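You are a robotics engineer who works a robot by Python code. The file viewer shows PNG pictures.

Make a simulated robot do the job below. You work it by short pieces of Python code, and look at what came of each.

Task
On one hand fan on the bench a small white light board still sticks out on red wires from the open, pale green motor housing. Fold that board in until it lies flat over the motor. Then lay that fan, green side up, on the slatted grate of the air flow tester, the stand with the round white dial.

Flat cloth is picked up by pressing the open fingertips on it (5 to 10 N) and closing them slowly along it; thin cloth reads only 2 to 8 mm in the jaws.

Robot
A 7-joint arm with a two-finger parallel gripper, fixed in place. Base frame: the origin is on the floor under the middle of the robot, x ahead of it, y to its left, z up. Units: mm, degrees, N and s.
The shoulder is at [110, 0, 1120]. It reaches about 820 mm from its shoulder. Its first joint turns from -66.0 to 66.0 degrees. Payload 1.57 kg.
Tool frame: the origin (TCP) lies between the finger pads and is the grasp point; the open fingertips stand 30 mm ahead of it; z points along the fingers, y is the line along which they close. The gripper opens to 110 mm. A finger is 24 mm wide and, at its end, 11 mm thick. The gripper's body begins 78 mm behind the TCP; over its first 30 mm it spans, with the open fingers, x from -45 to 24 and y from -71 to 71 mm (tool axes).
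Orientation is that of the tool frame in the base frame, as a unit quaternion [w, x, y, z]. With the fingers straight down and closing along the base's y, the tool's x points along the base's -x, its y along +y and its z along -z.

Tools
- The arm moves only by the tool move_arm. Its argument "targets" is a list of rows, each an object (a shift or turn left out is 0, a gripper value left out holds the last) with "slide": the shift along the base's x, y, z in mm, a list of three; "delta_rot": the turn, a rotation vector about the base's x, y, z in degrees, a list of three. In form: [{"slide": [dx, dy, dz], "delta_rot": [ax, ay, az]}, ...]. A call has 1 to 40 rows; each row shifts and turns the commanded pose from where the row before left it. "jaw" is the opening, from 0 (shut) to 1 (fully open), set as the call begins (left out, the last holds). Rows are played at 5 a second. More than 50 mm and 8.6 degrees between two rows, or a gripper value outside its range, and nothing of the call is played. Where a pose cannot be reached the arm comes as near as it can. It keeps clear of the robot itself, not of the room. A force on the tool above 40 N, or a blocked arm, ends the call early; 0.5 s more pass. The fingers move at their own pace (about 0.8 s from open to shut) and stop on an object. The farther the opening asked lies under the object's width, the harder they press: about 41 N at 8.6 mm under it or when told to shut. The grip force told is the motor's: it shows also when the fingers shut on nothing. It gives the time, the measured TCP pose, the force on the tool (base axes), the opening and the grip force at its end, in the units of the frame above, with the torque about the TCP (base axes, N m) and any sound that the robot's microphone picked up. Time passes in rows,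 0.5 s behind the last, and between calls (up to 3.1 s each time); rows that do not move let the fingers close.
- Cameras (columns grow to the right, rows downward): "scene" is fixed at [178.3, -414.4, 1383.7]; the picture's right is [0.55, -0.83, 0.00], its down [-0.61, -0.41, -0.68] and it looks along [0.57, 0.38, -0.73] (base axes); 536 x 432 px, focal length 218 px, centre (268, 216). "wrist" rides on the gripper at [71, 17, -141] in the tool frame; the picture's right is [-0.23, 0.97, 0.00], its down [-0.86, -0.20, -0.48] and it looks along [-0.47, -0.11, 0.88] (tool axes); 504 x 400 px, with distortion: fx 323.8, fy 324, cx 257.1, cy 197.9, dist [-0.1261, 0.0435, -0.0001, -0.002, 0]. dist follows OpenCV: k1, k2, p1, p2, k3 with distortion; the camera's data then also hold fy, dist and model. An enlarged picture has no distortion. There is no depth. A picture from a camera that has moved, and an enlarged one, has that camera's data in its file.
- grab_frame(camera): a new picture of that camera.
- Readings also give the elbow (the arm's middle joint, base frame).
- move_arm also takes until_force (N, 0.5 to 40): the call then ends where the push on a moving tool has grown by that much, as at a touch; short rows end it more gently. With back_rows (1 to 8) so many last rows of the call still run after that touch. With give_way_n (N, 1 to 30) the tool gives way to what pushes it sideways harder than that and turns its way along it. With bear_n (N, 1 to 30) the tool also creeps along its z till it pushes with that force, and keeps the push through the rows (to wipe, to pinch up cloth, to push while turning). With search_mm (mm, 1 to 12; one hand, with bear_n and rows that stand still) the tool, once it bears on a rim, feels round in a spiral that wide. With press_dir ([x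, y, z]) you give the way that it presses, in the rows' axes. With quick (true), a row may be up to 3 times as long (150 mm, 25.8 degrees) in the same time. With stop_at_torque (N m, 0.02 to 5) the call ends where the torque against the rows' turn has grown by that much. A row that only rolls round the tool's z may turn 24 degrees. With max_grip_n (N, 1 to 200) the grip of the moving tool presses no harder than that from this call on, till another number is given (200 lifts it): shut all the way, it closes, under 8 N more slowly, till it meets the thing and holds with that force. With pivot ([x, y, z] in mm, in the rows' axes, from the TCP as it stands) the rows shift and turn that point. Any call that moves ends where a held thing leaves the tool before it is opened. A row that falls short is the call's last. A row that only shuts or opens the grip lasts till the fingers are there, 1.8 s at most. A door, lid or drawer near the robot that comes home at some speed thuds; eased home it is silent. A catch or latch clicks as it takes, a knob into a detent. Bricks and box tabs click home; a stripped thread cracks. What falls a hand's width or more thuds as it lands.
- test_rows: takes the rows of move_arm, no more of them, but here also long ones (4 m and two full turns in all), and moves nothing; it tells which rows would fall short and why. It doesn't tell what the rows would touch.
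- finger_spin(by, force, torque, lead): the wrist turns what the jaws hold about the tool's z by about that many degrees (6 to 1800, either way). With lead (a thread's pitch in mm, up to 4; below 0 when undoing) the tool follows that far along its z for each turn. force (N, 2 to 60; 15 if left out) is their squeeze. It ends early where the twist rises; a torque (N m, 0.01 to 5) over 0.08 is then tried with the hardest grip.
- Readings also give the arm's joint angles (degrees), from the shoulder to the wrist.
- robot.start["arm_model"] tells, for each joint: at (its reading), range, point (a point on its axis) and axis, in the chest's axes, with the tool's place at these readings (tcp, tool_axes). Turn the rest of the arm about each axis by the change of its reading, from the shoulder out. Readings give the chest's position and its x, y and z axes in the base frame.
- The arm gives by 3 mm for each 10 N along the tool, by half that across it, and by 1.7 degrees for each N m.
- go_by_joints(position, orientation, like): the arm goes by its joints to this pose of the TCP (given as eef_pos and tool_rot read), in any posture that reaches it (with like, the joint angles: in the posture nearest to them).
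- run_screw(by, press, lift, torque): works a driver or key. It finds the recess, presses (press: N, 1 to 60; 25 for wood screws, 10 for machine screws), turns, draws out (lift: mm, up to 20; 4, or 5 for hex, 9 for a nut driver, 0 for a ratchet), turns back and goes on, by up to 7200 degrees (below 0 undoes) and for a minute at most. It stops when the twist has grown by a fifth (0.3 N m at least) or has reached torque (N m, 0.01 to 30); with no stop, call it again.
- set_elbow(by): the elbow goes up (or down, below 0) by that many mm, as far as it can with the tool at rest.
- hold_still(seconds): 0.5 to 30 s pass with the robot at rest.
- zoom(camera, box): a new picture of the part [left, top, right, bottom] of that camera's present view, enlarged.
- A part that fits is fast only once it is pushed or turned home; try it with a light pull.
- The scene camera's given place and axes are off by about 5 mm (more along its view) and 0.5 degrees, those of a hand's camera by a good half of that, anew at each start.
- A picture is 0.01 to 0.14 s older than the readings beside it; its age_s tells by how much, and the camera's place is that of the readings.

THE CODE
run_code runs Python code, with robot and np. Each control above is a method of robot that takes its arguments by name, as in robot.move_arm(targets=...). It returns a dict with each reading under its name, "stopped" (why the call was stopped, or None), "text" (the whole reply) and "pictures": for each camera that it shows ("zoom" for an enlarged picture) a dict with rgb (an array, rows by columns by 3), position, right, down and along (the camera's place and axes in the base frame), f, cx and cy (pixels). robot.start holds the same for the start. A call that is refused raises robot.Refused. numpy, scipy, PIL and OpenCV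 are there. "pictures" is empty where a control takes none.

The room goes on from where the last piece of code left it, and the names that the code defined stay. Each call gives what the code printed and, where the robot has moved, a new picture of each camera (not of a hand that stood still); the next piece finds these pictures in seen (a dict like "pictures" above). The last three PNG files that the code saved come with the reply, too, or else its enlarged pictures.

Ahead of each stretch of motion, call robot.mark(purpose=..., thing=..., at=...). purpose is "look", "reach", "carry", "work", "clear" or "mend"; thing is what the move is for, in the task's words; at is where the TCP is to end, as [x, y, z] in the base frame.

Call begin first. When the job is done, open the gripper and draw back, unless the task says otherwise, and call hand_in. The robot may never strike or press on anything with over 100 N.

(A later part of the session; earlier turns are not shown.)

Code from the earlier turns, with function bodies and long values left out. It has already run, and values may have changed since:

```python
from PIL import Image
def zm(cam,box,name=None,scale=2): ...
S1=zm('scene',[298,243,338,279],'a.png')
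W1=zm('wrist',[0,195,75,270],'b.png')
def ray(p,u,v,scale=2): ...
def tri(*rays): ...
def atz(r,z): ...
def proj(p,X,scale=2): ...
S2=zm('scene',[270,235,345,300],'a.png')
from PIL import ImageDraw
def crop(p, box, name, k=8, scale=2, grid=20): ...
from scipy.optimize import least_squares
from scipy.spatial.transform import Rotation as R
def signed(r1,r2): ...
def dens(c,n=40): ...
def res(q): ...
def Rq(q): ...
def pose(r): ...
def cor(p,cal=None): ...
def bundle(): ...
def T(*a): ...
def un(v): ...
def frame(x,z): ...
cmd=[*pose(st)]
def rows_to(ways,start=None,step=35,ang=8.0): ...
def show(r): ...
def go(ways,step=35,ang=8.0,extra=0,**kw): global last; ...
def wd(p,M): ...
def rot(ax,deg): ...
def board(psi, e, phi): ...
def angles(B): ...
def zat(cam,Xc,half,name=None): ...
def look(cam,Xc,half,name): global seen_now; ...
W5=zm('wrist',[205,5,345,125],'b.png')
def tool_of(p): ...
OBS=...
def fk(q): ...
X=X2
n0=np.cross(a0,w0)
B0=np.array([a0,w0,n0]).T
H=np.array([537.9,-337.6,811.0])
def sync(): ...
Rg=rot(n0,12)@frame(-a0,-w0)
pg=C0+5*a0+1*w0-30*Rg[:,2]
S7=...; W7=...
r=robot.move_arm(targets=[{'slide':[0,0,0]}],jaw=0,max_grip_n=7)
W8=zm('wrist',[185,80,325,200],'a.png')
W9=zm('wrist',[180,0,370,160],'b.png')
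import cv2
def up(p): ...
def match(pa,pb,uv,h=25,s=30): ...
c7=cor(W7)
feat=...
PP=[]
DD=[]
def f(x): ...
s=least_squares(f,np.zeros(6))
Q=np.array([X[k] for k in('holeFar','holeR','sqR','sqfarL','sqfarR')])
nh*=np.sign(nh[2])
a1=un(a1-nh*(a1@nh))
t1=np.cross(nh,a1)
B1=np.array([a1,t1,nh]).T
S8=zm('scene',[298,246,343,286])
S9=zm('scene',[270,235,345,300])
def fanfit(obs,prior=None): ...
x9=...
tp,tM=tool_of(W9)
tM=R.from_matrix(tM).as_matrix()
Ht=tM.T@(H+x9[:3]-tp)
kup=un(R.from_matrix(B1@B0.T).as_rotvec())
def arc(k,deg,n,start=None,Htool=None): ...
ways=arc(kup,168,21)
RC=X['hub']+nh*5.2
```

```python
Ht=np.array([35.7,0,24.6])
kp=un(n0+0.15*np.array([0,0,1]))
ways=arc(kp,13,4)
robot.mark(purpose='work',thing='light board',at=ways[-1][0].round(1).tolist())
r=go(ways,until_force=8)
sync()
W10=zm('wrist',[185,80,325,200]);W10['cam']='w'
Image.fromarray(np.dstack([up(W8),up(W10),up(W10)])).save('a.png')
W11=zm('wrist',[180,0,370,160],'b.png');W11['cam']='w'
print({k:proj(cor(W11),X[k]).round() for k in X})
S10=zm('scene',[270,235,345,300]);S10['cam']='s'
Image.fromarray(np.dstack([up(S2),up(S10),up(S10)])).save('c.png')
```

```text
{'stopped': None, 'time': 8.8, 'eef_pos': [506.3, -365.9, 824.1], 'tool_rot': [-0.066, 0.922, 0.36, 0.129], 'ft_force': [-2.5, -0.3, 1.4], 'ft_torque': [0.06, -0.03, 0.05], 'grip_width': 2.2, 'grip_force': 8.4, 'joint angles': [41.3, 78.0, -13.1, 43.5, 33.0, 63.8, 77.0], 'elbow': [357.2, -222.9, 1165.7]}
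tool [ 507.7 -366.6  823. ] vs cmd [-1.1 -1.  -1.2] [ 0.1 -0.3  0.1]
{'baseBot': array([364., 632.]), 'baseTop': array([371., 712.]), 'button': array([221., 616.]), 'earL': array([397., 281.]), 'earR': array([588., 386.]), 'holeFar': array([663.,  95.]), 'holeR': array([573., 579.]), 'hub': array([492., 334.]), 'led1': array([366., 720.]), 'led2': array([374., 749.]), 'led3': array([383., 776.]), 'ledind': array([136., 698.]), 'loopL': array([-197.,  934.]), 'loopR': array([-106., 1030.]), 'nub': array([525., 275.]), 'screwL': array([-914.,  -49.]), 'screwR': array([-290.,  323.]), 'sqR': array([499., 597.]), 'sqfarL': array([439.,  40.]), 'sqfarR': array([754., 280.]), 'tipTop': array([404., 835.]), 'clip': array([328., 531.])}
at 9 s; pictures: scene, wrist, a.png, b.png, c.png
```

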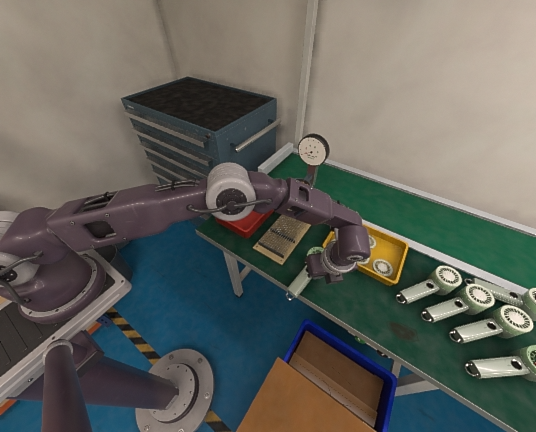

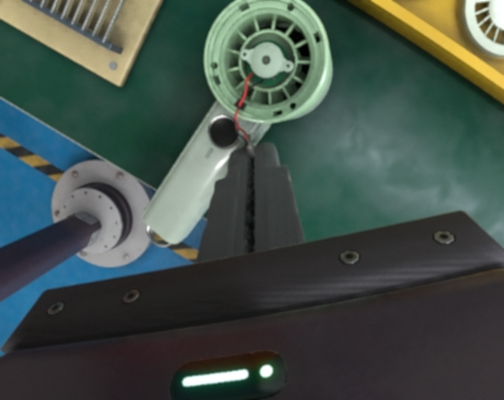

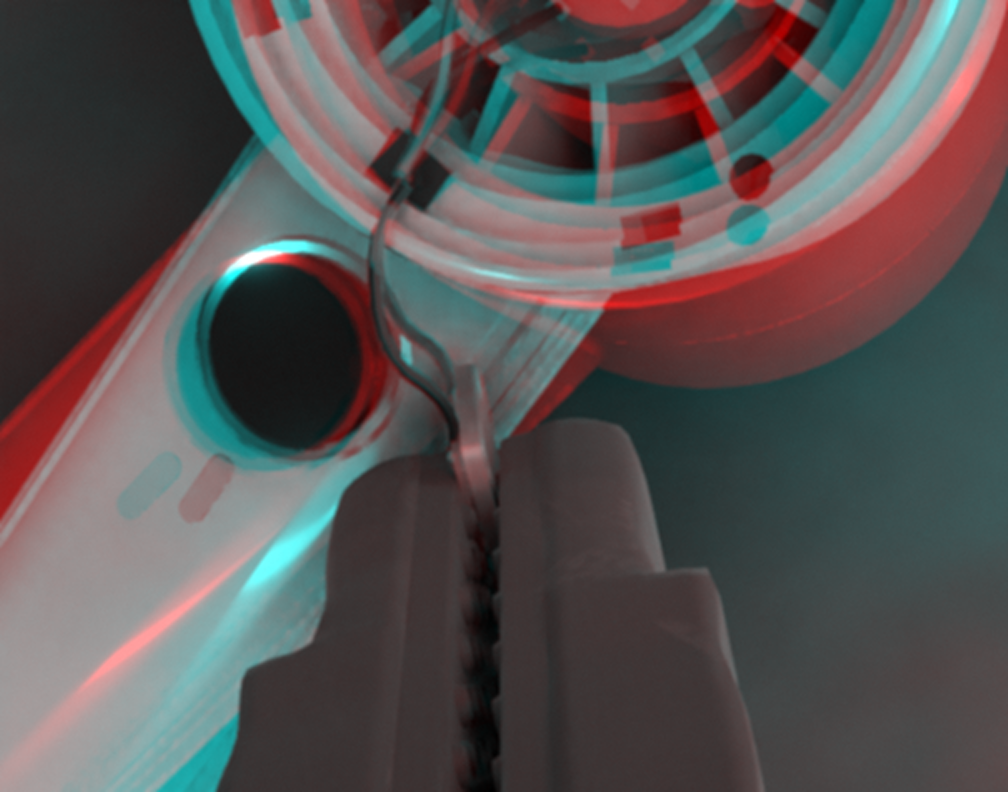

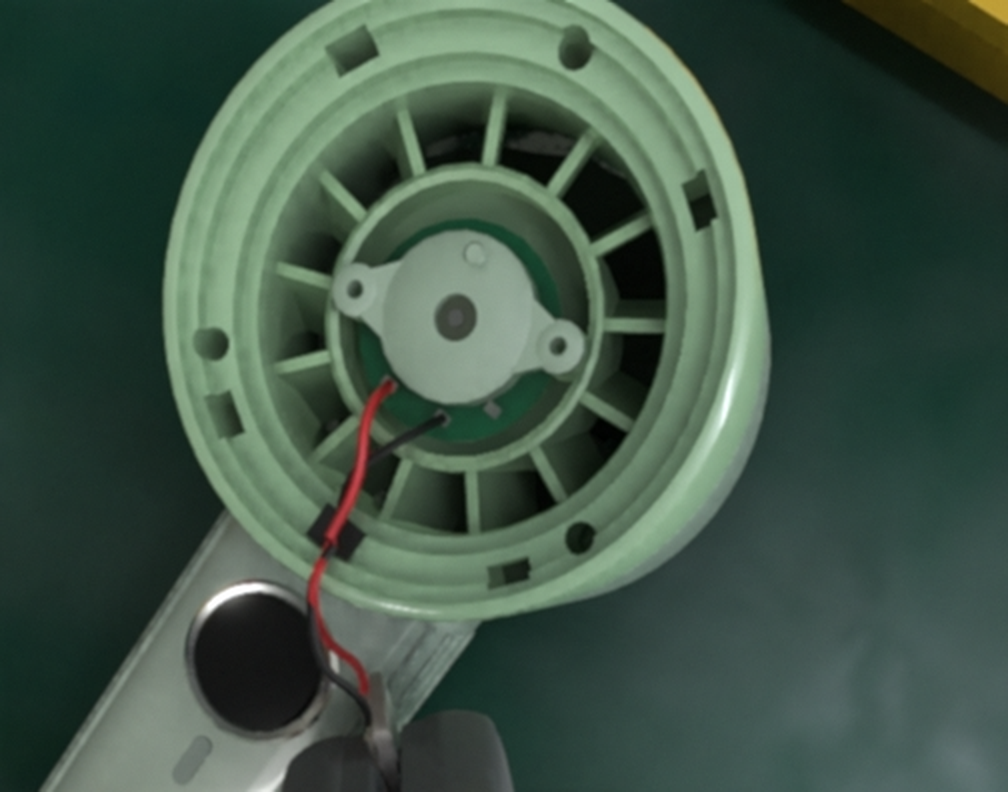

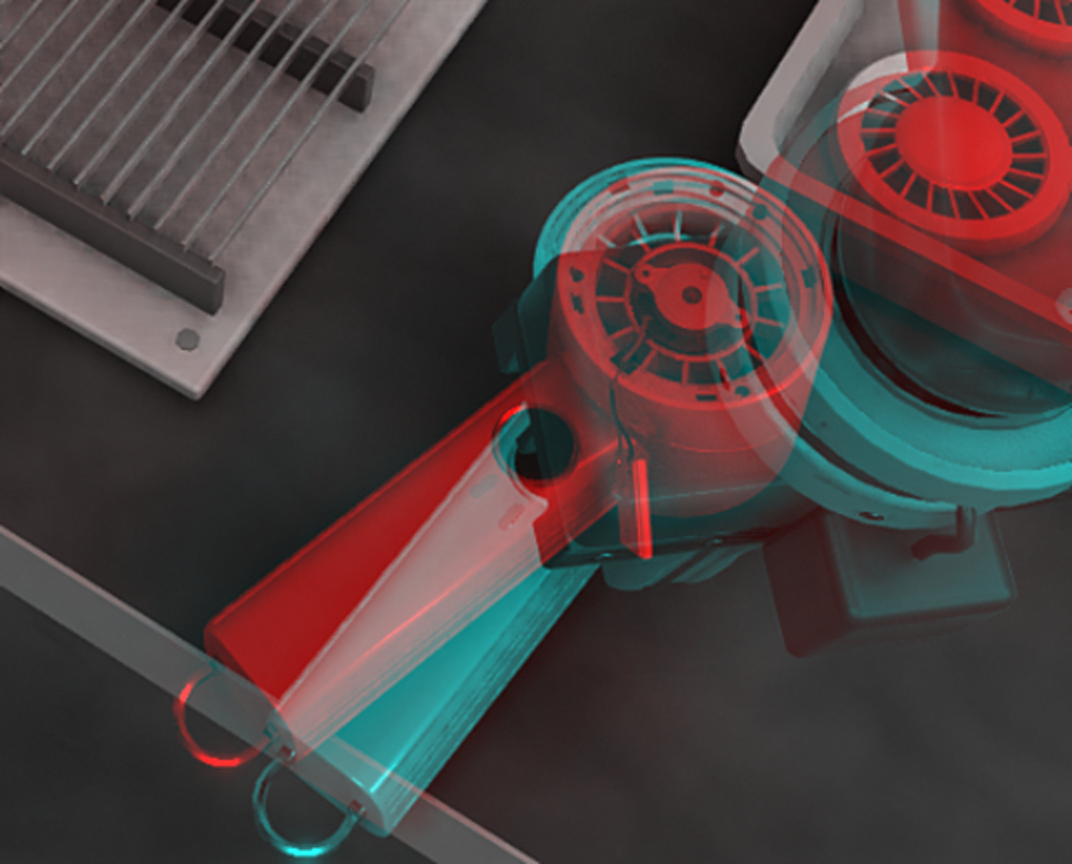

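```python
o11=[(k,W11,uv) for k,uv in {'hub':(455,317),'earL':(355,289),'earR':(557,345),'nub':(477,253),'holeFar':(575,48),'holeR':(580,538),'sqR':(509,573),'sqfarL':(352,51),'sqfarR':(700,199),'button':(261,659),'ledind':(193,760),'clip':(331,540)}.items()]
x11=fanfit(o11)
def Rv(x): return R.from_rotvec(np.radians(x)).as_matrix()
M9=R.from_matrix(tool_of(W9)[1]).as_matrix();M11=R.from_matrix(tool_of(W11)[1]).as_matrix()
def relax(xa,Ma,xb,Mb):
    A=Rv(xa[3:]).T@Ma;B=Rv(xb[3:]).T@Mb
    rv=R.from_matrix(B@A.T).as_rotvec();print('axis',un(rv).round(3),'deg',np.degrees(np.linalg.norm(rv)).round(1),'in B1',(B1.T@un(rv)).round(3),'in B0',(B0.T@un(rv)).round(3));return un(rv)
k=relax(x9,M9,x11,M11)
x11b=fanfit(o11+[('loopL',S10,(289,752)),('loopR',S10,(358,809)),('ledind',S10,(511,518)),('holeFar',S10,(717,188))])
k=relax(np.r_[0,0,0,-1.52,.72,-.33],M9,x11b,M11)
for d in range(0,280,20):
    B=rot(k,d)@B0;print(d,(B1.T@B[:,0]).round(2),(B1.T@B[:,2]).round(2))
S11=zm('scene',[270,235,345,310],'a.png');S11['cam']='s'
```

```text
fan shift [-0.8 -0.6 -1.1] turn [-6.9  1.  11. ] rms 0.13
axis [-0.13   0.763 -0.633] deg 12.7 in B1 [-0.347  0.72  -0.601] in B0 [ 0.125 -0.757  0.641]
fan shift [-0.9 -0.7  0.3] turn [-5.7  0.5 10.9] rms 0.44
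axis [-0.219  0.779 -0.588] deg 13.6 in B1 [-0.431  0.719 -0.545] in B0 [ 0.14  -0.688  0.713]
0 [-0.56 -0.59 -0.58] [-0.78  0.62  0.12]
20 [-0.78 -0.53 -0.33] [-0.6   0.78  0.19]
40 [-0.92 -0.39 -0.04] [-0.39  0.9   0.19]
60 [-0.95 -0.2   0.24] [-0.17  0.98  0.12]
80 [-0.88  0.03  0.48] [ 0.03  1.   -0.01]
100 [-0.7   0.27  0.66] [ 0.19  0.96 -0.19]
120 [-0.45  0.49  0.75] [ 0.3   0.87 -0.39]
140 [-0.15  0.66  0.74] [ 0.33  0.74 -0.59]
160 [0.16 0.76 0.63] [ 0.28  0.57 -0.77]
180 [0.44 0.79 0.43] [ 0.16  0.4  -0.9 ]
200 [0.66 0.73 0.18] [-0.01  0.25 -0.97]
220 [ 0.8   0.59 -0.11] [-0.22  0.12 -0.97]
240 [ 0.83  0.4  -0.39] [-0.44  0.05 -0.9 ]
260 [ 0.76  0.17 -0.63] [-0.65  0.03 -0.76]
at 9 s; pictures: a.png
```

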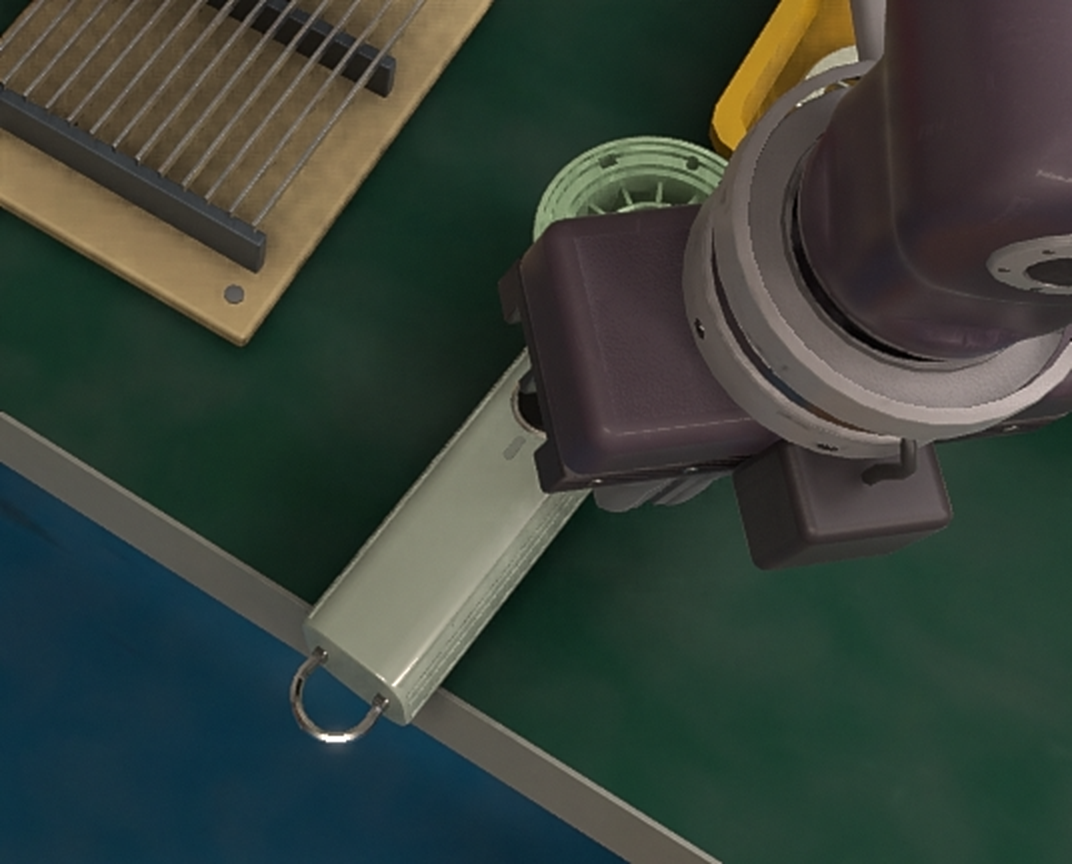

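```python
o9=[(k,W9,uv) for k,uv in {'hub':(489,349),'earL':(397,309),'earR':(584,391),'nub':(518,293),'holeFar':(641,118),'holeR':(577,571),'sqR':(503,596),'sqfarL':(432,87),'sqfarR':(738,274),'button':(238,668),'ledind':(153,756),'holeL':(248,335),'sqL':(249,404),'chip':(511,446),'blk':(461,448),'red':(416,408)}.items()]
o11=[(k,W11,uv) for k,uv in {'hub':(455,317),'earL':(355,289),'earR':(557,345),'nub':(477,253),'holeFar':(575,48),'holeR':(580,538),'sqR':(509,573),'sqfarL':(352,51),'sqfarR':(700,199),'button':(261,659),'ledind':(193,760),'holeL':(210,343),'sqL':(224,415),'chip':(492,410),'blk':(442,417),'red':(389,384)}.items()]+[('loopL',S11,(320,655)),('loopR',S11,(380,704)),('ledind',S11,(514,448)),('holeFar',S11,(692,163)),('sqfarL',S11,(608,160))]
o0=[o for o in OBS if o[0] in ('hub','earL','earR','nub','holeFar','holeR','sqR','sqfarL','sqfarR','button','ledind','loopL','loopR')]
o0+=[('holeL',W5,(250,381)),('sqL',W5,(249,455)),('chip',W5,(528,503)),('blk',W5,(475,504)),('red',W5,(428,460)),('holeL',S1,(356,303)),('sqL',S1,(358,356)),('chip',S1,(578,422)),('chip',W1,(304,446)),('blk',W1,(337,422)),('red',W1,(391,422)),('red',S1,(492,383)),('blk',S1,(536,419))]
def fanbundle(sets):
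    names=sorted({o[0] for s in sets for o in s})
    cams=sorted({tuple(o[1]['position']) for s in sets for o in s if o[1]['cam']=='w'})
    X0=np.array([tri(*[ray(cor(p),*uv) for k,p,uv in sets[0] if k==n])[0] for n in names])
    CC={id(o[1]):cor(o[1]) for s in sets for o in s};nP=len(sets)-1;nC=len(cams)
    def f(x):
        ps=np.vstack([np.zeros(6),x[:6*nP].reshape(-1,6)]);cs=x[6*nP:6*nP+3*nC].reshape(-1,3);Y=dict(zip(names,x[6*nP+3*nC:].reshape(-1,3)))
        out=list(cs.ravel()/1.0)
        for s,q in zip(sets,ps):
            D=Rv(q[3:])
            for k,p,uv in s:
                Z=H+q[:3]+D@(Y[k]-H)
                if p['cam']=='w': Z=Z-cs[cams.index(tuple(p['position']))]
                out+=list((proj(CC[id(p)],Z)-uv)/1.2)
        return np.array(out)
    s=least_squares(f,np.r_[np.zeros(6*nP+3*nC),X0.ravel()],loss='soft_l1')
    sd=np.sqrt(np.diag(np.linalg.inv(s.jac.T@s.jac)))
    print(s.x[:6*nP].reshape(-1,6).round(2),sd[:6*nP].round(2),s.x[6*nP:6*nP+3*nC].round(1),'rms',np.sqrt(np.mean(s.fun**2)).round(2))
    return s.x[:6*nP].reshape(-1,6),dict(zip(names,s.x[6*nP+3*nC:].reshape(-1,3)))
ps,Y=fanbundle([o0,o9,o11]);print({k:v.round(1) for k,v in Y.items()})
k=relax(ps[0],M9,ps[1],M11)
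for d in range(180,260,10):
    B=rot(k,d)@B0;print(d,(B1.T@B[:,0]).round(2),(B1.T@B[:,2]).round(2))
W12=zm('wrist',[215,75,290,160],'a.png');W12['cam']='w'
crop(W8,(330,100,530,500),'b.png',k=5);crop(W10,(330,100,530,500),'c.png',k=5)
```

```text
[[-1.820e+00  5.200e-01 -2.900e-01 -1.370e+00 -1.000e-02 -3.200e-01]
 [-9.600e-01  7.300e-01  8.400e-01 -7.110e+00  7.800e-01  1.094e+01]] [1.1  1.01 1.19 0.47 0.31 0.19 0.62 0.26 1.15 0.53 0.34 0.18] [ 0.1  0.4 -0.   0.  -0.   0.   0.1 -0.1  0.1  0.2  1.4  1.3] rms 0.67
{'blk': array([ 554.9, -343.3,  803.8]), 'button': array([ 522.1, -327.6,  788.2]), 'chip': array([ 557.2, -348.4,  804.7]), 'earL': array([ 563.5, -331.2,  809.2]), 'earR': array([ 564.5, -353.8,  809.8]), 'holeFar': array([ 589.6, -346.5,  815.2]), 'holeL': array([ 553.4, -318.1,  810.3]), 'holeR': array([ 547.2, -362.8,  810.5]), 'hub': array([ 564. , -342.4,  809.3]), 'ledind': array([ 507.2, -322.4,  785.8]), 'loopL': array([ 446. , -290.1,  763.9]), 'loopR': array([ 439.4, -308.7,  763.3]), 'nub': array([ 570.3, -342.7,  810.6]), 'red': array([ 556.4, -336.6,  804.1]), 'sqL': array([ 547. , -321.7,  809.8]), 'sqR': array([ 541.5, -356.9,  809.6]), 'sqfarL': array([ 583.6, -325. ,  814.6]), 'sqfarR': array([ 580.2, -363.1,  814.7])}
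axis [-0.122  0.762 -0.636] deg 12.5 in B1 [-0.34   0.72  -0.605] in B0 [ 0.123 -0.763  0.635]
180 [0.48 0.76 0.44] [ 0.34  0.29 -0.89]
190 [0.6  0.73 0.32] [ 0.25  0.21 -0.94]
200 [0.71 0.67 0.2 ] [ 0.15  0.13 -0.98]
210 [0.8  0.6  0.07] [ 0.04  0.06 -1.  ]
220 [ 0.85  0.51 -0.07] [-0.09  0.   -1.  ]
230 [ 0.89  0.41 -0.21] [-0.21 -0.04 -0.98]
240 [ 0.89  0.3  -0.34] [-0.34 -0.07 -0.94]
250 [ 0.86  0.19 -0.47] [-0.46 -0.08 -0.88]
at 9 s; pictures: a.png, b.png, c.png
```

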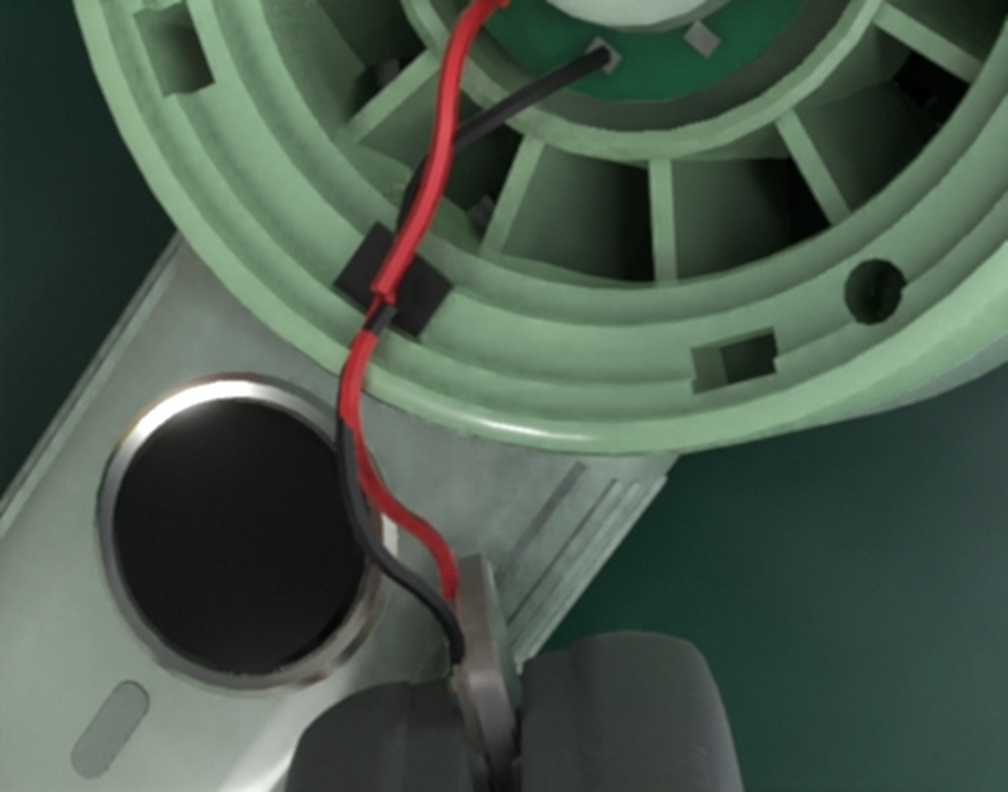

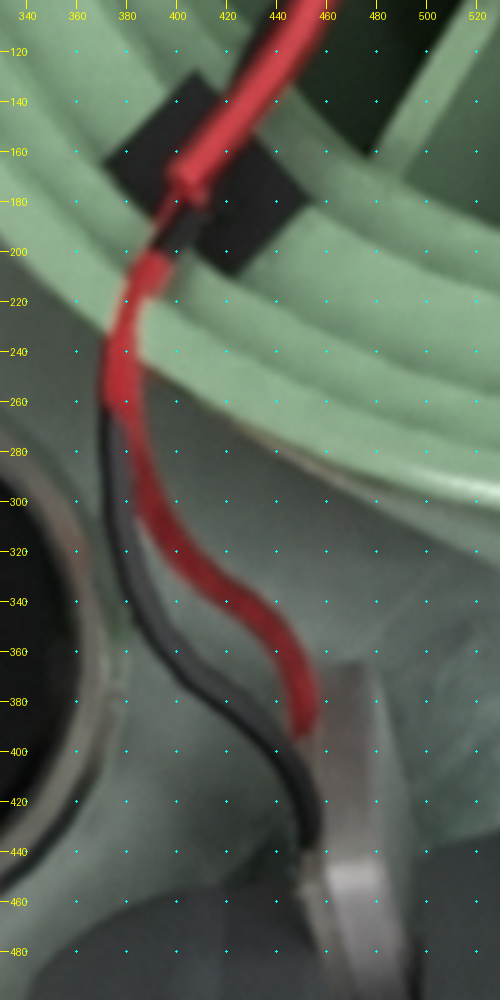

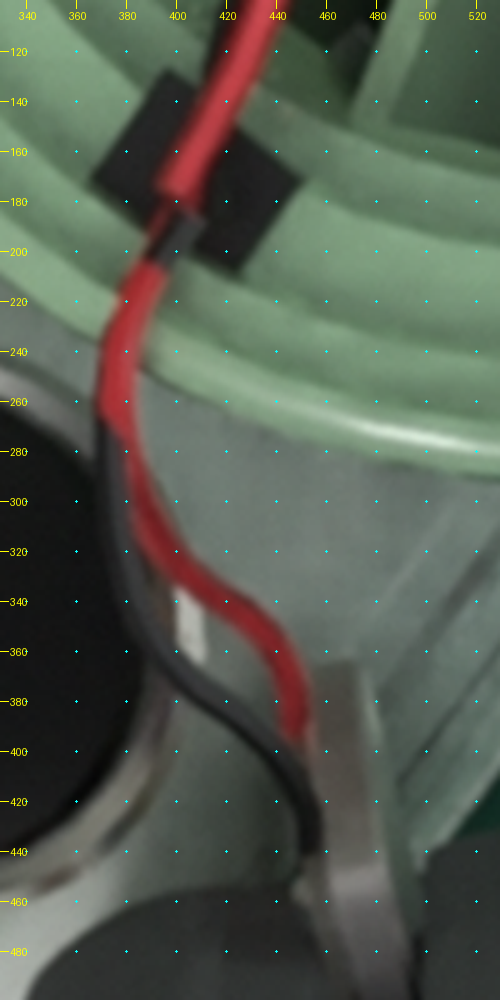

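```python
kdown=-un(R.from_matrix(B1@np.diag([1,-1,-1])@B0.T).as_rotvec())
kmeas=B0@un([0,-0.77,0.64])
kf=un(0.6*kdown+0.4*kmeas);print(kdown,kmeas,kf)
Fnow=Rv(ps[1][3:]);Frest=Rv([0,0,10.9])@Rv([-.7,.25,0])
cnow=cmd[0]+cmd[1]@Ht;print(cnow)
def step2(deg,n):
    out=[];dv=R.from_matrix(Frest@Fnow.T).as_rotvec()
    for i in range(1,n+1):
        s=i/n;F=R.from_rotvec(dv*s).as_matrix()@Fnow
        M=F@rot(kf,deg*s)@Fnow.T@cmd[1];c=cnow+s*np.array([-1,-5.5,-0.5]);out.append((c-M@Ht,M))
    return out
for deg in (15,20,25,30,40,50):
    w=step2(deg,8);print(deg,w[-1][0].round(),w[-1][1][:,2].round(2),round(wd(*w[-1])),robot.test_rows(targets=rows_to(w,ang=8.5))['text'])
for d in range(0,250,15):
    B=Frest@rot(kf,d)@B0;print(d,'a',B[:,0].round(2),'w',B[:,1].round(2),'n',B[:,2].round(2))
```

```text
[ 0.11302585  0.83356605 -0.54073357] [-0.05035313  0.8266769  -0.56041937] [ 0.04783021  0.83352823 -0.55040255]
[ 538.55978174 -337.31559469  810.44755293]
15 [ 507. -368.  828.] [ 0.02  0.28 -0.96] 588 every row is in reach
20 [ 507. -366.  830.] [-0.04  0.27 -0.96] 594 every row is in reach
25 [ 507. -364.  833.] [-0.09  0.26 -0.96] 601 every row is in reach
30 [ 508. -362.  835.] [-0.15  0.26 -0.95] 609 would fall short: row 7, 8 (row 7: the arm is stretched; short by 1.0 mm and 3.0 degrees; no clear posture reaches the last pose from here; it does with the tool turned by [-6.0, -13.0, -3.0] degrees about the base axes)
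40 [ 510. -359.  839.] [-0.26  0.26 -0.93] 628 would fall short: row 6, 7, 8 (row 6: the arm is stretched; short by 1.0 mm and 4.0 degrees; no clear posture reaches the last pose from here; it does with the tool turned by [-15.0, -26.0, -3.0] degrees about the base axes)
50 [ 513. -356.  843.] [-0.36  0.27 -0.89] 649 would fall short: row 5, 6, 7, 8 (row 5: the arm is stretched; short by 3.0 mm and 5.0 degrees; no clear posture reaches the last pose from here; it does with the tool turned by [-18.0, -24.0, 0.0] degrees about the base axes)
0 a [-0.49 -0.59 -0.65] w [-0.38 -0.52  0.76] n [-0.79  0.62  0.03]
15 a [-0.69 -0.52 -0.5 ] w [-0.28 -0.45  0.85] n [-0.67  0.73  0.16]
30 a [-0.85 -0.42 -0.32] w [-0.15 -0.39  0.91] n [-0.51  0.82  0.27]
45 a [-0.95 -0.29 -0.12] w [-0.01 -0.35  0.94] n [-0.31  0.89  0.33]
60 a [-0.98 -0.15  0.1 ] w [ 0.14 -0.33  0.93] n [-0.11  0.93  0.35]
75 a [-0.95 -0.    0.31] w [ 0.29 -0.34  0.9 ] n [0.1  0.94 0.32]
90 a [-0.85  0.14  0.5 ] w [ 0.43 -0.37  0.83] n [0.3  0.92 0.25]
105 a [-0.7   0.28  0.66] w [ 0.54 -0.41  0.74] n [0.48 0.87 0.14]
120 a [-0.49  0.39  0.78] w [ 0.62 -0.48  0.62] n [ 0.61  0.79 -0.  ]
135 a [-0.25  0.46  0.85] w [ 0.66 -0.56  0.5 ] n [ 0.7   0.69 -0.17]
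150 a [0.   0.51 0.86] w [ 0.67 -0.64  0.37] n [ 0.74  0.57 -0.34]
165 a [0.26 0.51 0.82] w [ 0.64 -0.73  0.25] n [ 0.73  0.45 -0.52]
180 a [0.5  0.48 0.72] w [ 0.57 -0.81  0.15] n [ 0.66  0.33 -0.68]
195 a [0.71 0.41 0.58] w [ 0.46 -0.88  0.06] n [ 0.54  0.22 -0.81]
210 a [0.86 0.31 0.4 ] w [ 0.33 -0.94  0.  ] n [ 0.38  0.13 -0.92]
225 a [0.96 0.18 0.19] w [ 0.19 -0.98 -0.03] n [ 0.18  0.06 -0.98]
240 a [ 1.    0.04 -0.02] w [ 0.04 -1.   -0.02] n [-0.02  0.02 -1.  ]
at 9 s; pictures: scene, wrist
```

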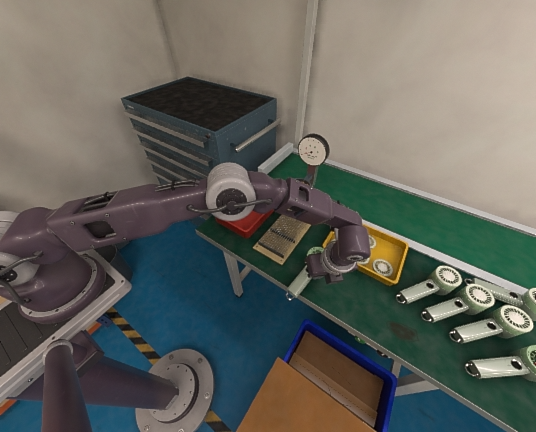

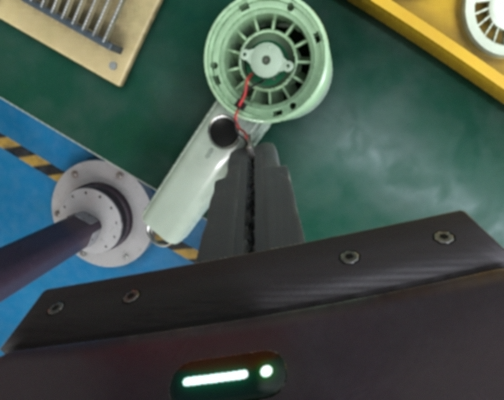

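```python
ways=step2(8,4)
print(wd(*ways[-1]),robot.test_rows(targets=rows_to(ways))['text'])
robot.mark(purpose='work',thing='light board',at=ways[-1][0].round(1).tolist())
r=go(ways,until_force=8)
W13=zm('wrist',[170,0,360,190],'a.png');W13['cam']='w'
if not r['stopped']:
    r=robot.move_arm(targets=[{'slide':[0,0,0]}],jaw=0.115);show(r)
sync()
W14=zm('wrist',[170,0,360,190],'b.png');W14['cam']='w'
S14=zm('scene',[270,235,345,310],'c.png');S14['cam']='s'
```

```text
581.954119391049 every row is in reach
{'stopped': None, 'time': 10.0, 'eef_pos': [504.0, -373.3, 823.1], 'tool_rot': [-0.125, 0.939, 0.306, 0.095], 'ft_force': [0.6, 0.4, -1.1], 'ft_torque': [0.01, 0.05, -0.01], 'grip_width': 2.2, 'grip_force': 8.3, 'joint angles': [44.3, 89.0, -10.8, 16.4, 27.1, 83.9, 93.4], 'elbow': [347.4, -239.2, 1100.3]}
{'stopped': None, 'time': 10.6, 'eef_pos': [504.0, -373.3, 823.0], 'tool_rot': [-0.125, 0.939, 0.306, 0.095], 'ft_force': [-0.6, -0.4, -0.2], 'ft_torque': [-0.02, 0.03, 0.01], 'grip_width': 13.3, 'grip_force': 0.0, 'joint angles': [44.3, 89.1, -10.8, 16.4, 27.1, 83.9, 93.5], 'elbow': [347.4, -239.2, 1100.3]}
tool [ 506.  -369.7  822.8] vs cmd [-0.9  0.2 -1.5] [ 0.1 -0.1 -0.3]
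at 11 s; pictures: scene, wrist, a.png, b.png, c.png
```

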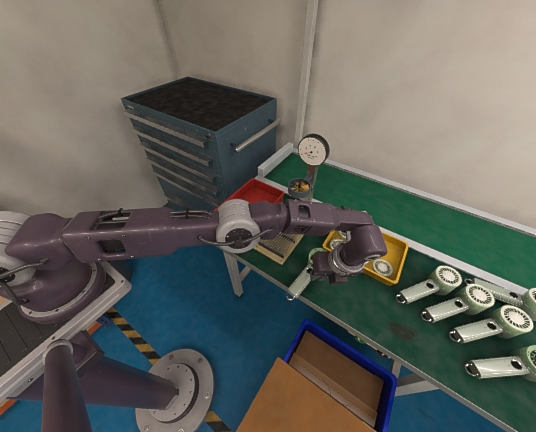

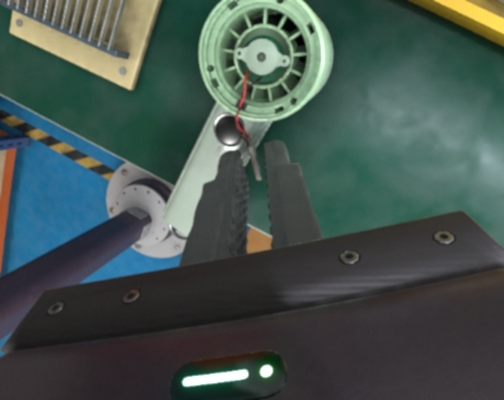

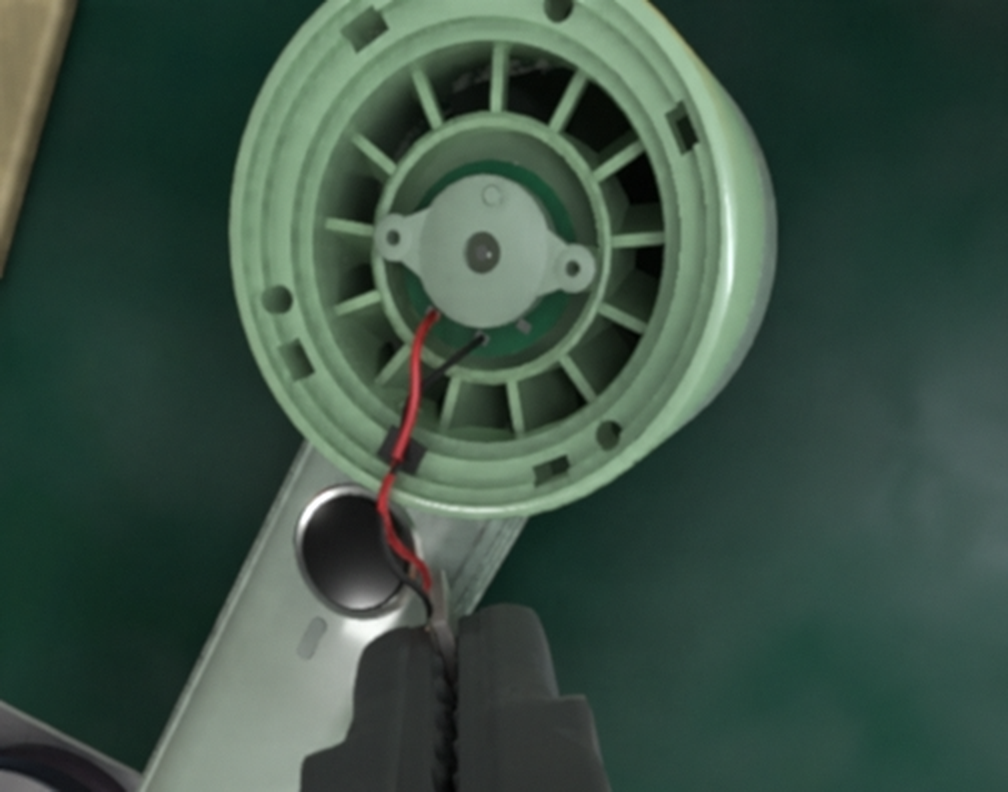

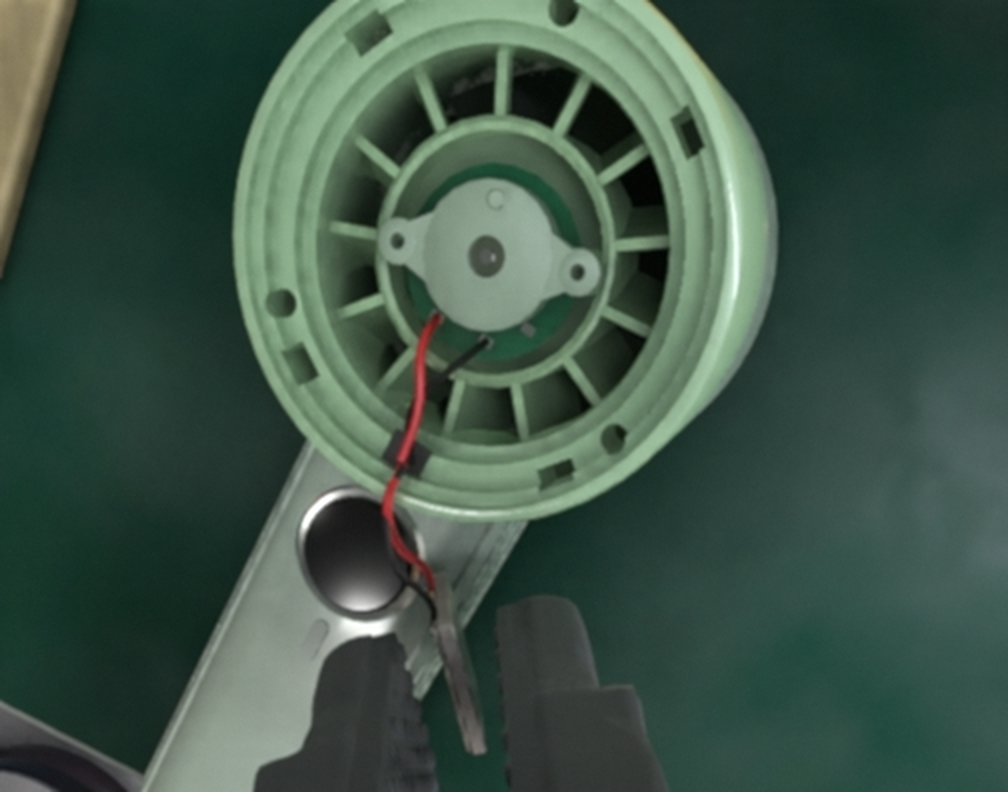

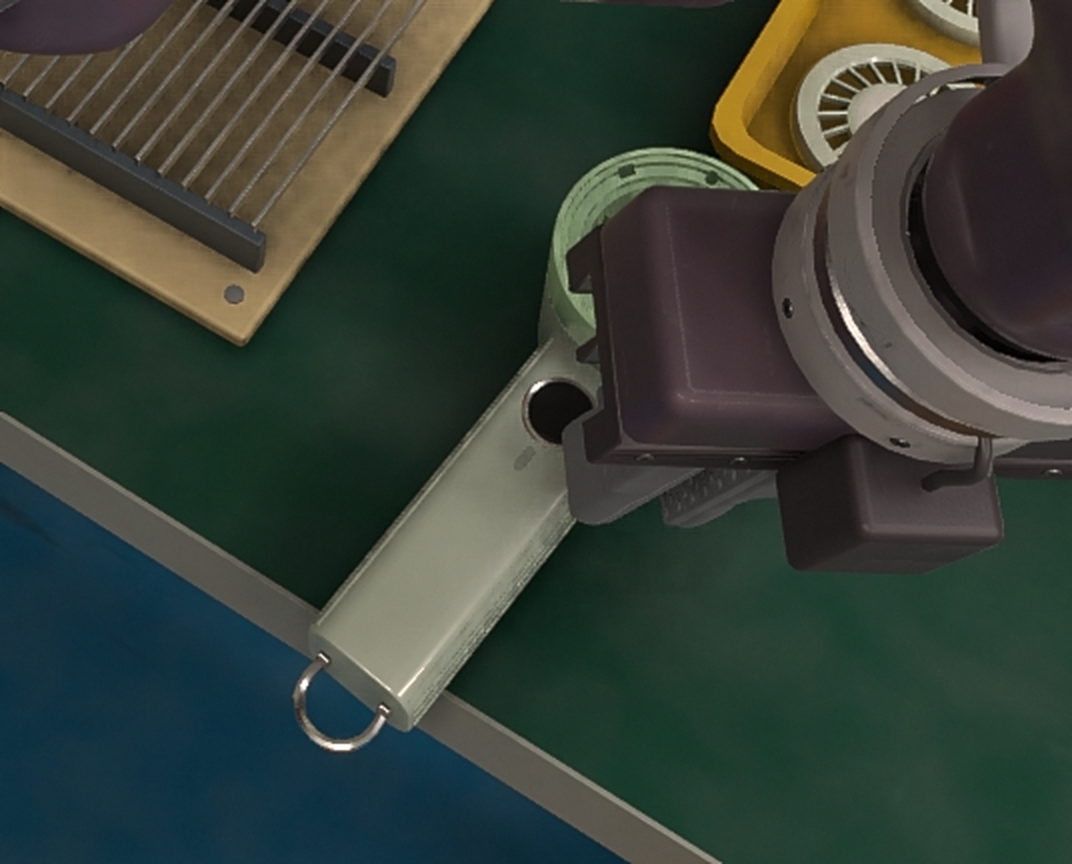

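```python
o13=[(k,W13,uv) for k,uv in {'hub':(482,252),'earL':(392,237),'earR':(572,268),'nub':(491,195),'holeR':(608,435),'sqR':(551,470),'sqfarL':(365,29),'sqfarR':(683,128),'button':(358,551),'ledind':(312,637),'holeL':(277,299),'sqL':(294,360),'chip':(524,326),'blk':(483,338),'red':(433,315)}.items()]
o14=[(k,W14,tuple(np.array(uv)+match(W13,W14,uv,70 if k=='button' else 20,12)[0])) for k,p,uv in o13]+[('loopL',S14,(323,659)),('loopR',S14,(384,710)),('ledind',S14,(524,458)),('holeFar',S14,(711,177)),('sqfarL',S14,(627,171))]
ps,Y=fanbundle([o0,o9,o11,o13,o14])
M13=R.from_matrix(tool_of(W13)[1]).as_matrix()
relax(ps[0],M9,ps[1],M11);relax(ps[1],M11,ps[2],M13);k2=relax(ps[0],M9,ps[2],M13)
X.update(Y)
x14=fanfit([o for o in o14 if o[1] is W14])
def bpts(x,k,th,keys=('baseTop','baseBot','tipTop')): return [H+x[:3]+Rv(x[3:])@rot(k,th)@(X[n]-H) for n in keys]
for kk in (kdown,kf,k2):
    print(kk.round(2),[proj(cor(W14),p).round() for p in bpts(x14,kk,21)])
crop(W14,(360,420,560,790),'a.png',k=5)
```

```text
[[-1.76  0.51 -0.38 -1.33 -0.04 -0.3 ]
 [-0.93  0.73  0.72 -6.99  0.68 10.97]
 [-1.74 -5.2  -1.3  -1.02 -0.68 11.35]
 [-1.6  -5.2  -1.34 -0.72 -1.6  11.26]] [1.09 1.01 1.18 0.47 0.32 0.19 0.63 0.26 1.17 0.53 0.39 0.18 1.1  1.02
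 1.2  0.51 0.34 0.18 0.54 0.27 0.96 0.51 0.51 0.18] [ 0.   0.3 -0.  -0.   0.  -0.   0.1 -0.1  0.1  0.1  1.4  1.3  0.3  0.7
  0.1 -0.  -0.  -0. ] rms 0.96
axis [-0.128  0.762 -0.634] deg 12.6 in B1 [-0.344  0.72  -0.603] in B0 [ 0.124 -0.759  0.639]
axis [ 0.1    0.826 -0.555] deg 9.3 in B1 [-0.125  0.825 -0.551] in B0 [-0.091 -0.837  0.54 ]
axis [-0.036  0.802 -0.597] deg 21.7 in B1 [-0.258  0.776 -0.576] in B0 [ 0.027 -0.792  0.61 ]
fan shift [-2.  -5.8 -2. ] turn [-0.6 -3.2 11.1] rms 0.29
[ 0.11  0.83 -0.54] [array([446., 625.]), array([438., 570.]), array([482., 745.])]
[ 0.05  0.83 -0.55] [array([446., 625.]), array([440., 571.]), array([483., 747.])]
[-0.04  0.8  -0.6 ] [array([444., 626.]), array([443., 571.]), array([483., 748.])]
at 11 s; pictures: a.png
```

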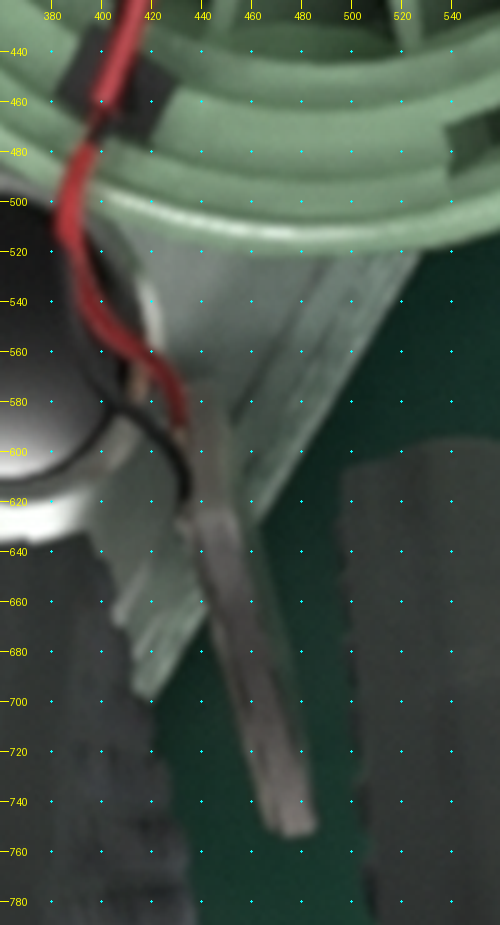

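```python
kf=un(0.8*kdown+0.2*kmeas)
Ff=Rv([-0.7,-0.7,11.3]);Hf=H+[-1.7,-5.5,-0.8];nf=Ff@nh;hubf=Hf+Ff@(X['hub']-H)
print(Hf,nf,hubf)
def BF(th): return Ff@rot(kf,th)@B0
BP=np.array([[a,w,n] for a in np.linspace(20,42,45) for w in np.linspace(-7,7.5,30) for n in(-1.5,1.1)])
def sdbox(Pn,lo,hi):
    d=np.maximum(lo-Pn,Pn-hi);return np.linalg.norm(np.maximum(d,0),axis=1)+np.minimum(d.max(1),0)
def dist(p,M,th,side,gap=13.3):
    Pn=(Hf+BP@BF(th).T-p)@M;y=sorted([side*gap/2,side*(gap/2+11)])
    return sdbox(Pn,np.array([-12,y[0],-20]),np.array([12,y[1],30])).min()
def hous(p,M,gap=13.3):
    cs=np.array([p+M@[x,s*y,z] for x in np.linspace(-12,12,9) for y in(gap/2,gap/2+5.5,gap/2+11) for s in(1,-1) for z in (30,25,20,15,10)])
    c=hubf+nf*5.2;hh=(cs-c)@nf;rr=np.linalg.norm(cs-c-np.outer(hh,nf),axis=1);return np.maximum(hh,rr-31).min()
z_now=cmd[1][:,2].copy()
def fork(th):
    B=BF(th);hd=np.degrees(np.arctan2(B[1,2],B[0,2])) if th<120 else 0
    hd=np.interp(th,[21,45,75,100,130,240],[129,112,89,76,70,70])
    s=np.clip((th-21)/50,0,1);z=un((1-s)*z_now+s*un(-nf+[0,np.interp(th,[70,130],[.16,.07]),0]))
    M=frame([np.cos(np.radians(hd-90)),np.sin(np.radians(hd-90)),0],z)
    pb=Hf+B@[np.interp(th,[21,50,240],[29,34,35]),np.interp(th,[21,130,240],[-1,1,2]),-1.5]
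    p=pb-M@[12,6.65,30]
    if th<150:
        while dist(p,M,th,1)<-0.1: p=p+0.1*M[:,1]
    return p,M
print('now',dist(*cmd,21,1),dist(*cmd,21,-1),hous(*cmd),cmd[0])
ths=list(np.arange(25,240,10.))
path=[fork(t) for t in ths]
for t,(p,M) in zip(ths,path): print(t,p.round(1),round(wd(p,M)),'push',dist(p,M,t,1).round(1),'other',dist(p,M,t,-1).round(1),'housing',hous(p,M).round(1))
def sim(off):
    th=21.;prev=tuple(cmd);out=[];mo=99
    for p,M in path[:-1]:
        for s in (.25,.5,.75,1):
            q=prev[0]+(p-prev[0])*s+off;N=R.from_rotvec(R.from_matrix(M@prev[1].T).as_rotvec()*s).as_matrix()@prev[1]
            while dist(q,N,th,1)<-0.05 and th<260: th+=.5
            mo=min(mo,dist(q,N,th,-1))
        prev=(p,M);out.append(th)
    e=np.array(out)-ths[:-1];return e.min(),e.max(),round(mo,1)
for o in np.vstack([np.eye(3)*3,-np.eye(3)*3]): print(o,sim(o))
print(robot.test_rows(targets=rows_to(path,ang=8.5))['text'])
```

```text
[ 536.2 -343.1  810.2] [-0.13592519  0.00142705  0.99071808] [ 562.72587309 -342.76880601  808.94678676]
now 5.393586431353787 4.939188566845323 11.640926382786041 [ 506.90974011 -369.88401787  824.35329535]
25.0 [ 497.4 -367.4  823.8] 572 push -0.0 other 9.9 housing 18.9
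35.0 [ 492.8 -364.   827.6] 559 push -0.0 other 9.2 housing 23.1
45.0 [ 488.8 -359.9  832.2] 547 push -0.1 other 8.6 housing 26.7
55.0 [ 486.6 -354.8  837.4] 535 push -0.1 other 8.3 housing 28.4
65.0 [ 486.4 -349.2  842.8] 524 push -0.1 other 7.9 housing 28.0
75.0 [ 487.5 -343.7  848.1] 515 push -0.0 other 7.8 housing 26.5
85.0 [ 489.8 -338.7  853.1] 510 push -0.0 other 7.6 housing 24.1
95.0 [ 493.2 -333.8  857.8] 506 push -0.0 other 7.6 housing 21.8
105.0 [ 497.5 -329.3  861.9] 503 push -0.1 other 7.8 housing 24.2
115.0 [ 502.3 -325.9  865.2] 501 push 0.1 other 7.2 housing 27.0
125.0 [ 507.7 -323.1  867.8] 501 push 0.0 other 6.5 housing 29.1
135.0 [ 513.5 -321.2  869.5] 502 push 0.0 other 5.6 housing 30.2
145.0 [ 519.3 -320.1  870.4] 506 push 0.1 other 4.6 housing 30.3
155.0 [ 525.3 -319.6  870.4] 510 push 0.1 other 3.8 housing 29.5
165.0 [ 531.3 -319.8  869.6] 515 push 0.1 other 3.1 housing 27.8
175.0 [ 537.  -320.5  867.8] 520 push 0.1 other 2.5 housing 25.3
185.0 [ 542.4 -321.8  865.3] 525 push 0.1 other 2.1 housing 22.1
195.0 [ 547.1 -323.6  862.1] 529 push 0.1 other 1.8 housing 18.2
205.0 [ 551.2 -325.9  858.2] 534 push 0.1 other 1.8 housing 13.9
215.0 [ 554.4 -328.6  853.9] 539 push 0.1 other 2.2 housing 9.1
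225.0 [ 556.7 -331.7  849.2] 543 push 0.0 other 2.8 housing 4.1
235.0 [ 557.9 -335.   844.2] 546 push -0.9 other 3.4 housing -1.0
[3. 0. 0.] (np.float64(-3.5), np.float64(4.5), np.float64(2.9))
[0. 3. 0.] (np.float64(0.5), np.float64(7.5), np.float64(4.6))
[0. 0. 3.] (np.float64(-5.5), np.float64(2.0), np.float64(0.9))
[-3. -0. -0.] (np.float64(-5.0), np.float64(4.5), np.float64(0.4))
[-0. -3. -0.] (np.float64(-6.0), np.float64(0.0), np.float64(-1.1))
[-0. -0. -3.] (np.float64(-1.0), np.float64(6.5), np.float64(1.6))
every row is in reach
at 11 s; pictures: scene, wrist
```

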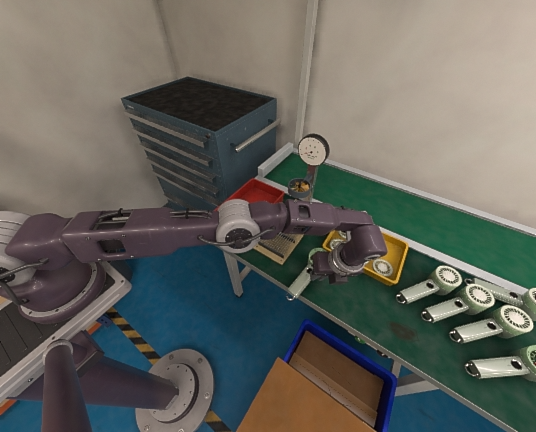

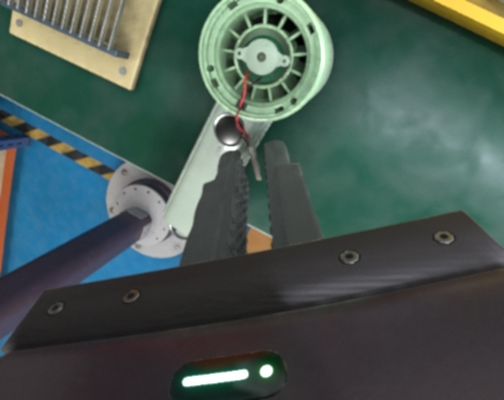

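```python
ways=path[:7]
robot.mark(purpose='work',thing='light board',at=ways[-1][0].round(1).tolist())
r=go(ways,step=7,ang=8.5,until_force=5)
sync()
def overlay(p,th,name):
    im=Image.fromarray(p['rgb']);im=im.resize((im.width*2,im.height*2),Image.LANCZOS);d=ImageDraw.Draw(im);q=cor(p)
    c=[tuple(proj(q,Hf+BF(th)@[a,w,-1.5])) for a,w in((20,-7),(42,-7),(42,7.5),(20,7.5),(20,-7))];d.line(c,fill='magenta')
    for k in('hub','earL','earR','holeFar','holeR','holeL','button','ledind','clip','loopL','loopR'):
        u,v=proj(q,Hf+Ff@(X[k]-H));d.ellipse([u-3,v-3,u+3,v+3],outline='magenta')
    im.save(name)
def Z(cam,box,name=None):
    p=zm(cam,box,name);p['cam']=cam[0];return p
W15=Z('wrist',[120,0,360,200]);overlay(W15,85,'a.png')
S15=Z('scene',[270,235,345,310]);overlay(S15,85,'b.png')
```

```text
{'stopped': None, 'time': 13.8, 'eef_pos': [486.4, -341.6, 851.9], 'tool_rot': [-0.07, 0.994, -0.057, 0.065], 'ft_force': [0.3, -0.6, 0.0], 'ft_torque': [-0.02, -0.02, 0.04], 'grip_width': 13.3, 'grip_force': 0.0, 'joint angles': [32.2, 68.8, -24.0, 63.0, 41.0, 56.7, 120.2], 'elbow': [377.1, -180.9, 1218.5]}
tool [ 489.4 -340.5  852.3] vs cmd [-0.4 -1.8 -0.9] [ 0.1 -0.2  0.1]
at 14 s; pictures: scene, wrist, a.png, b.png
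```

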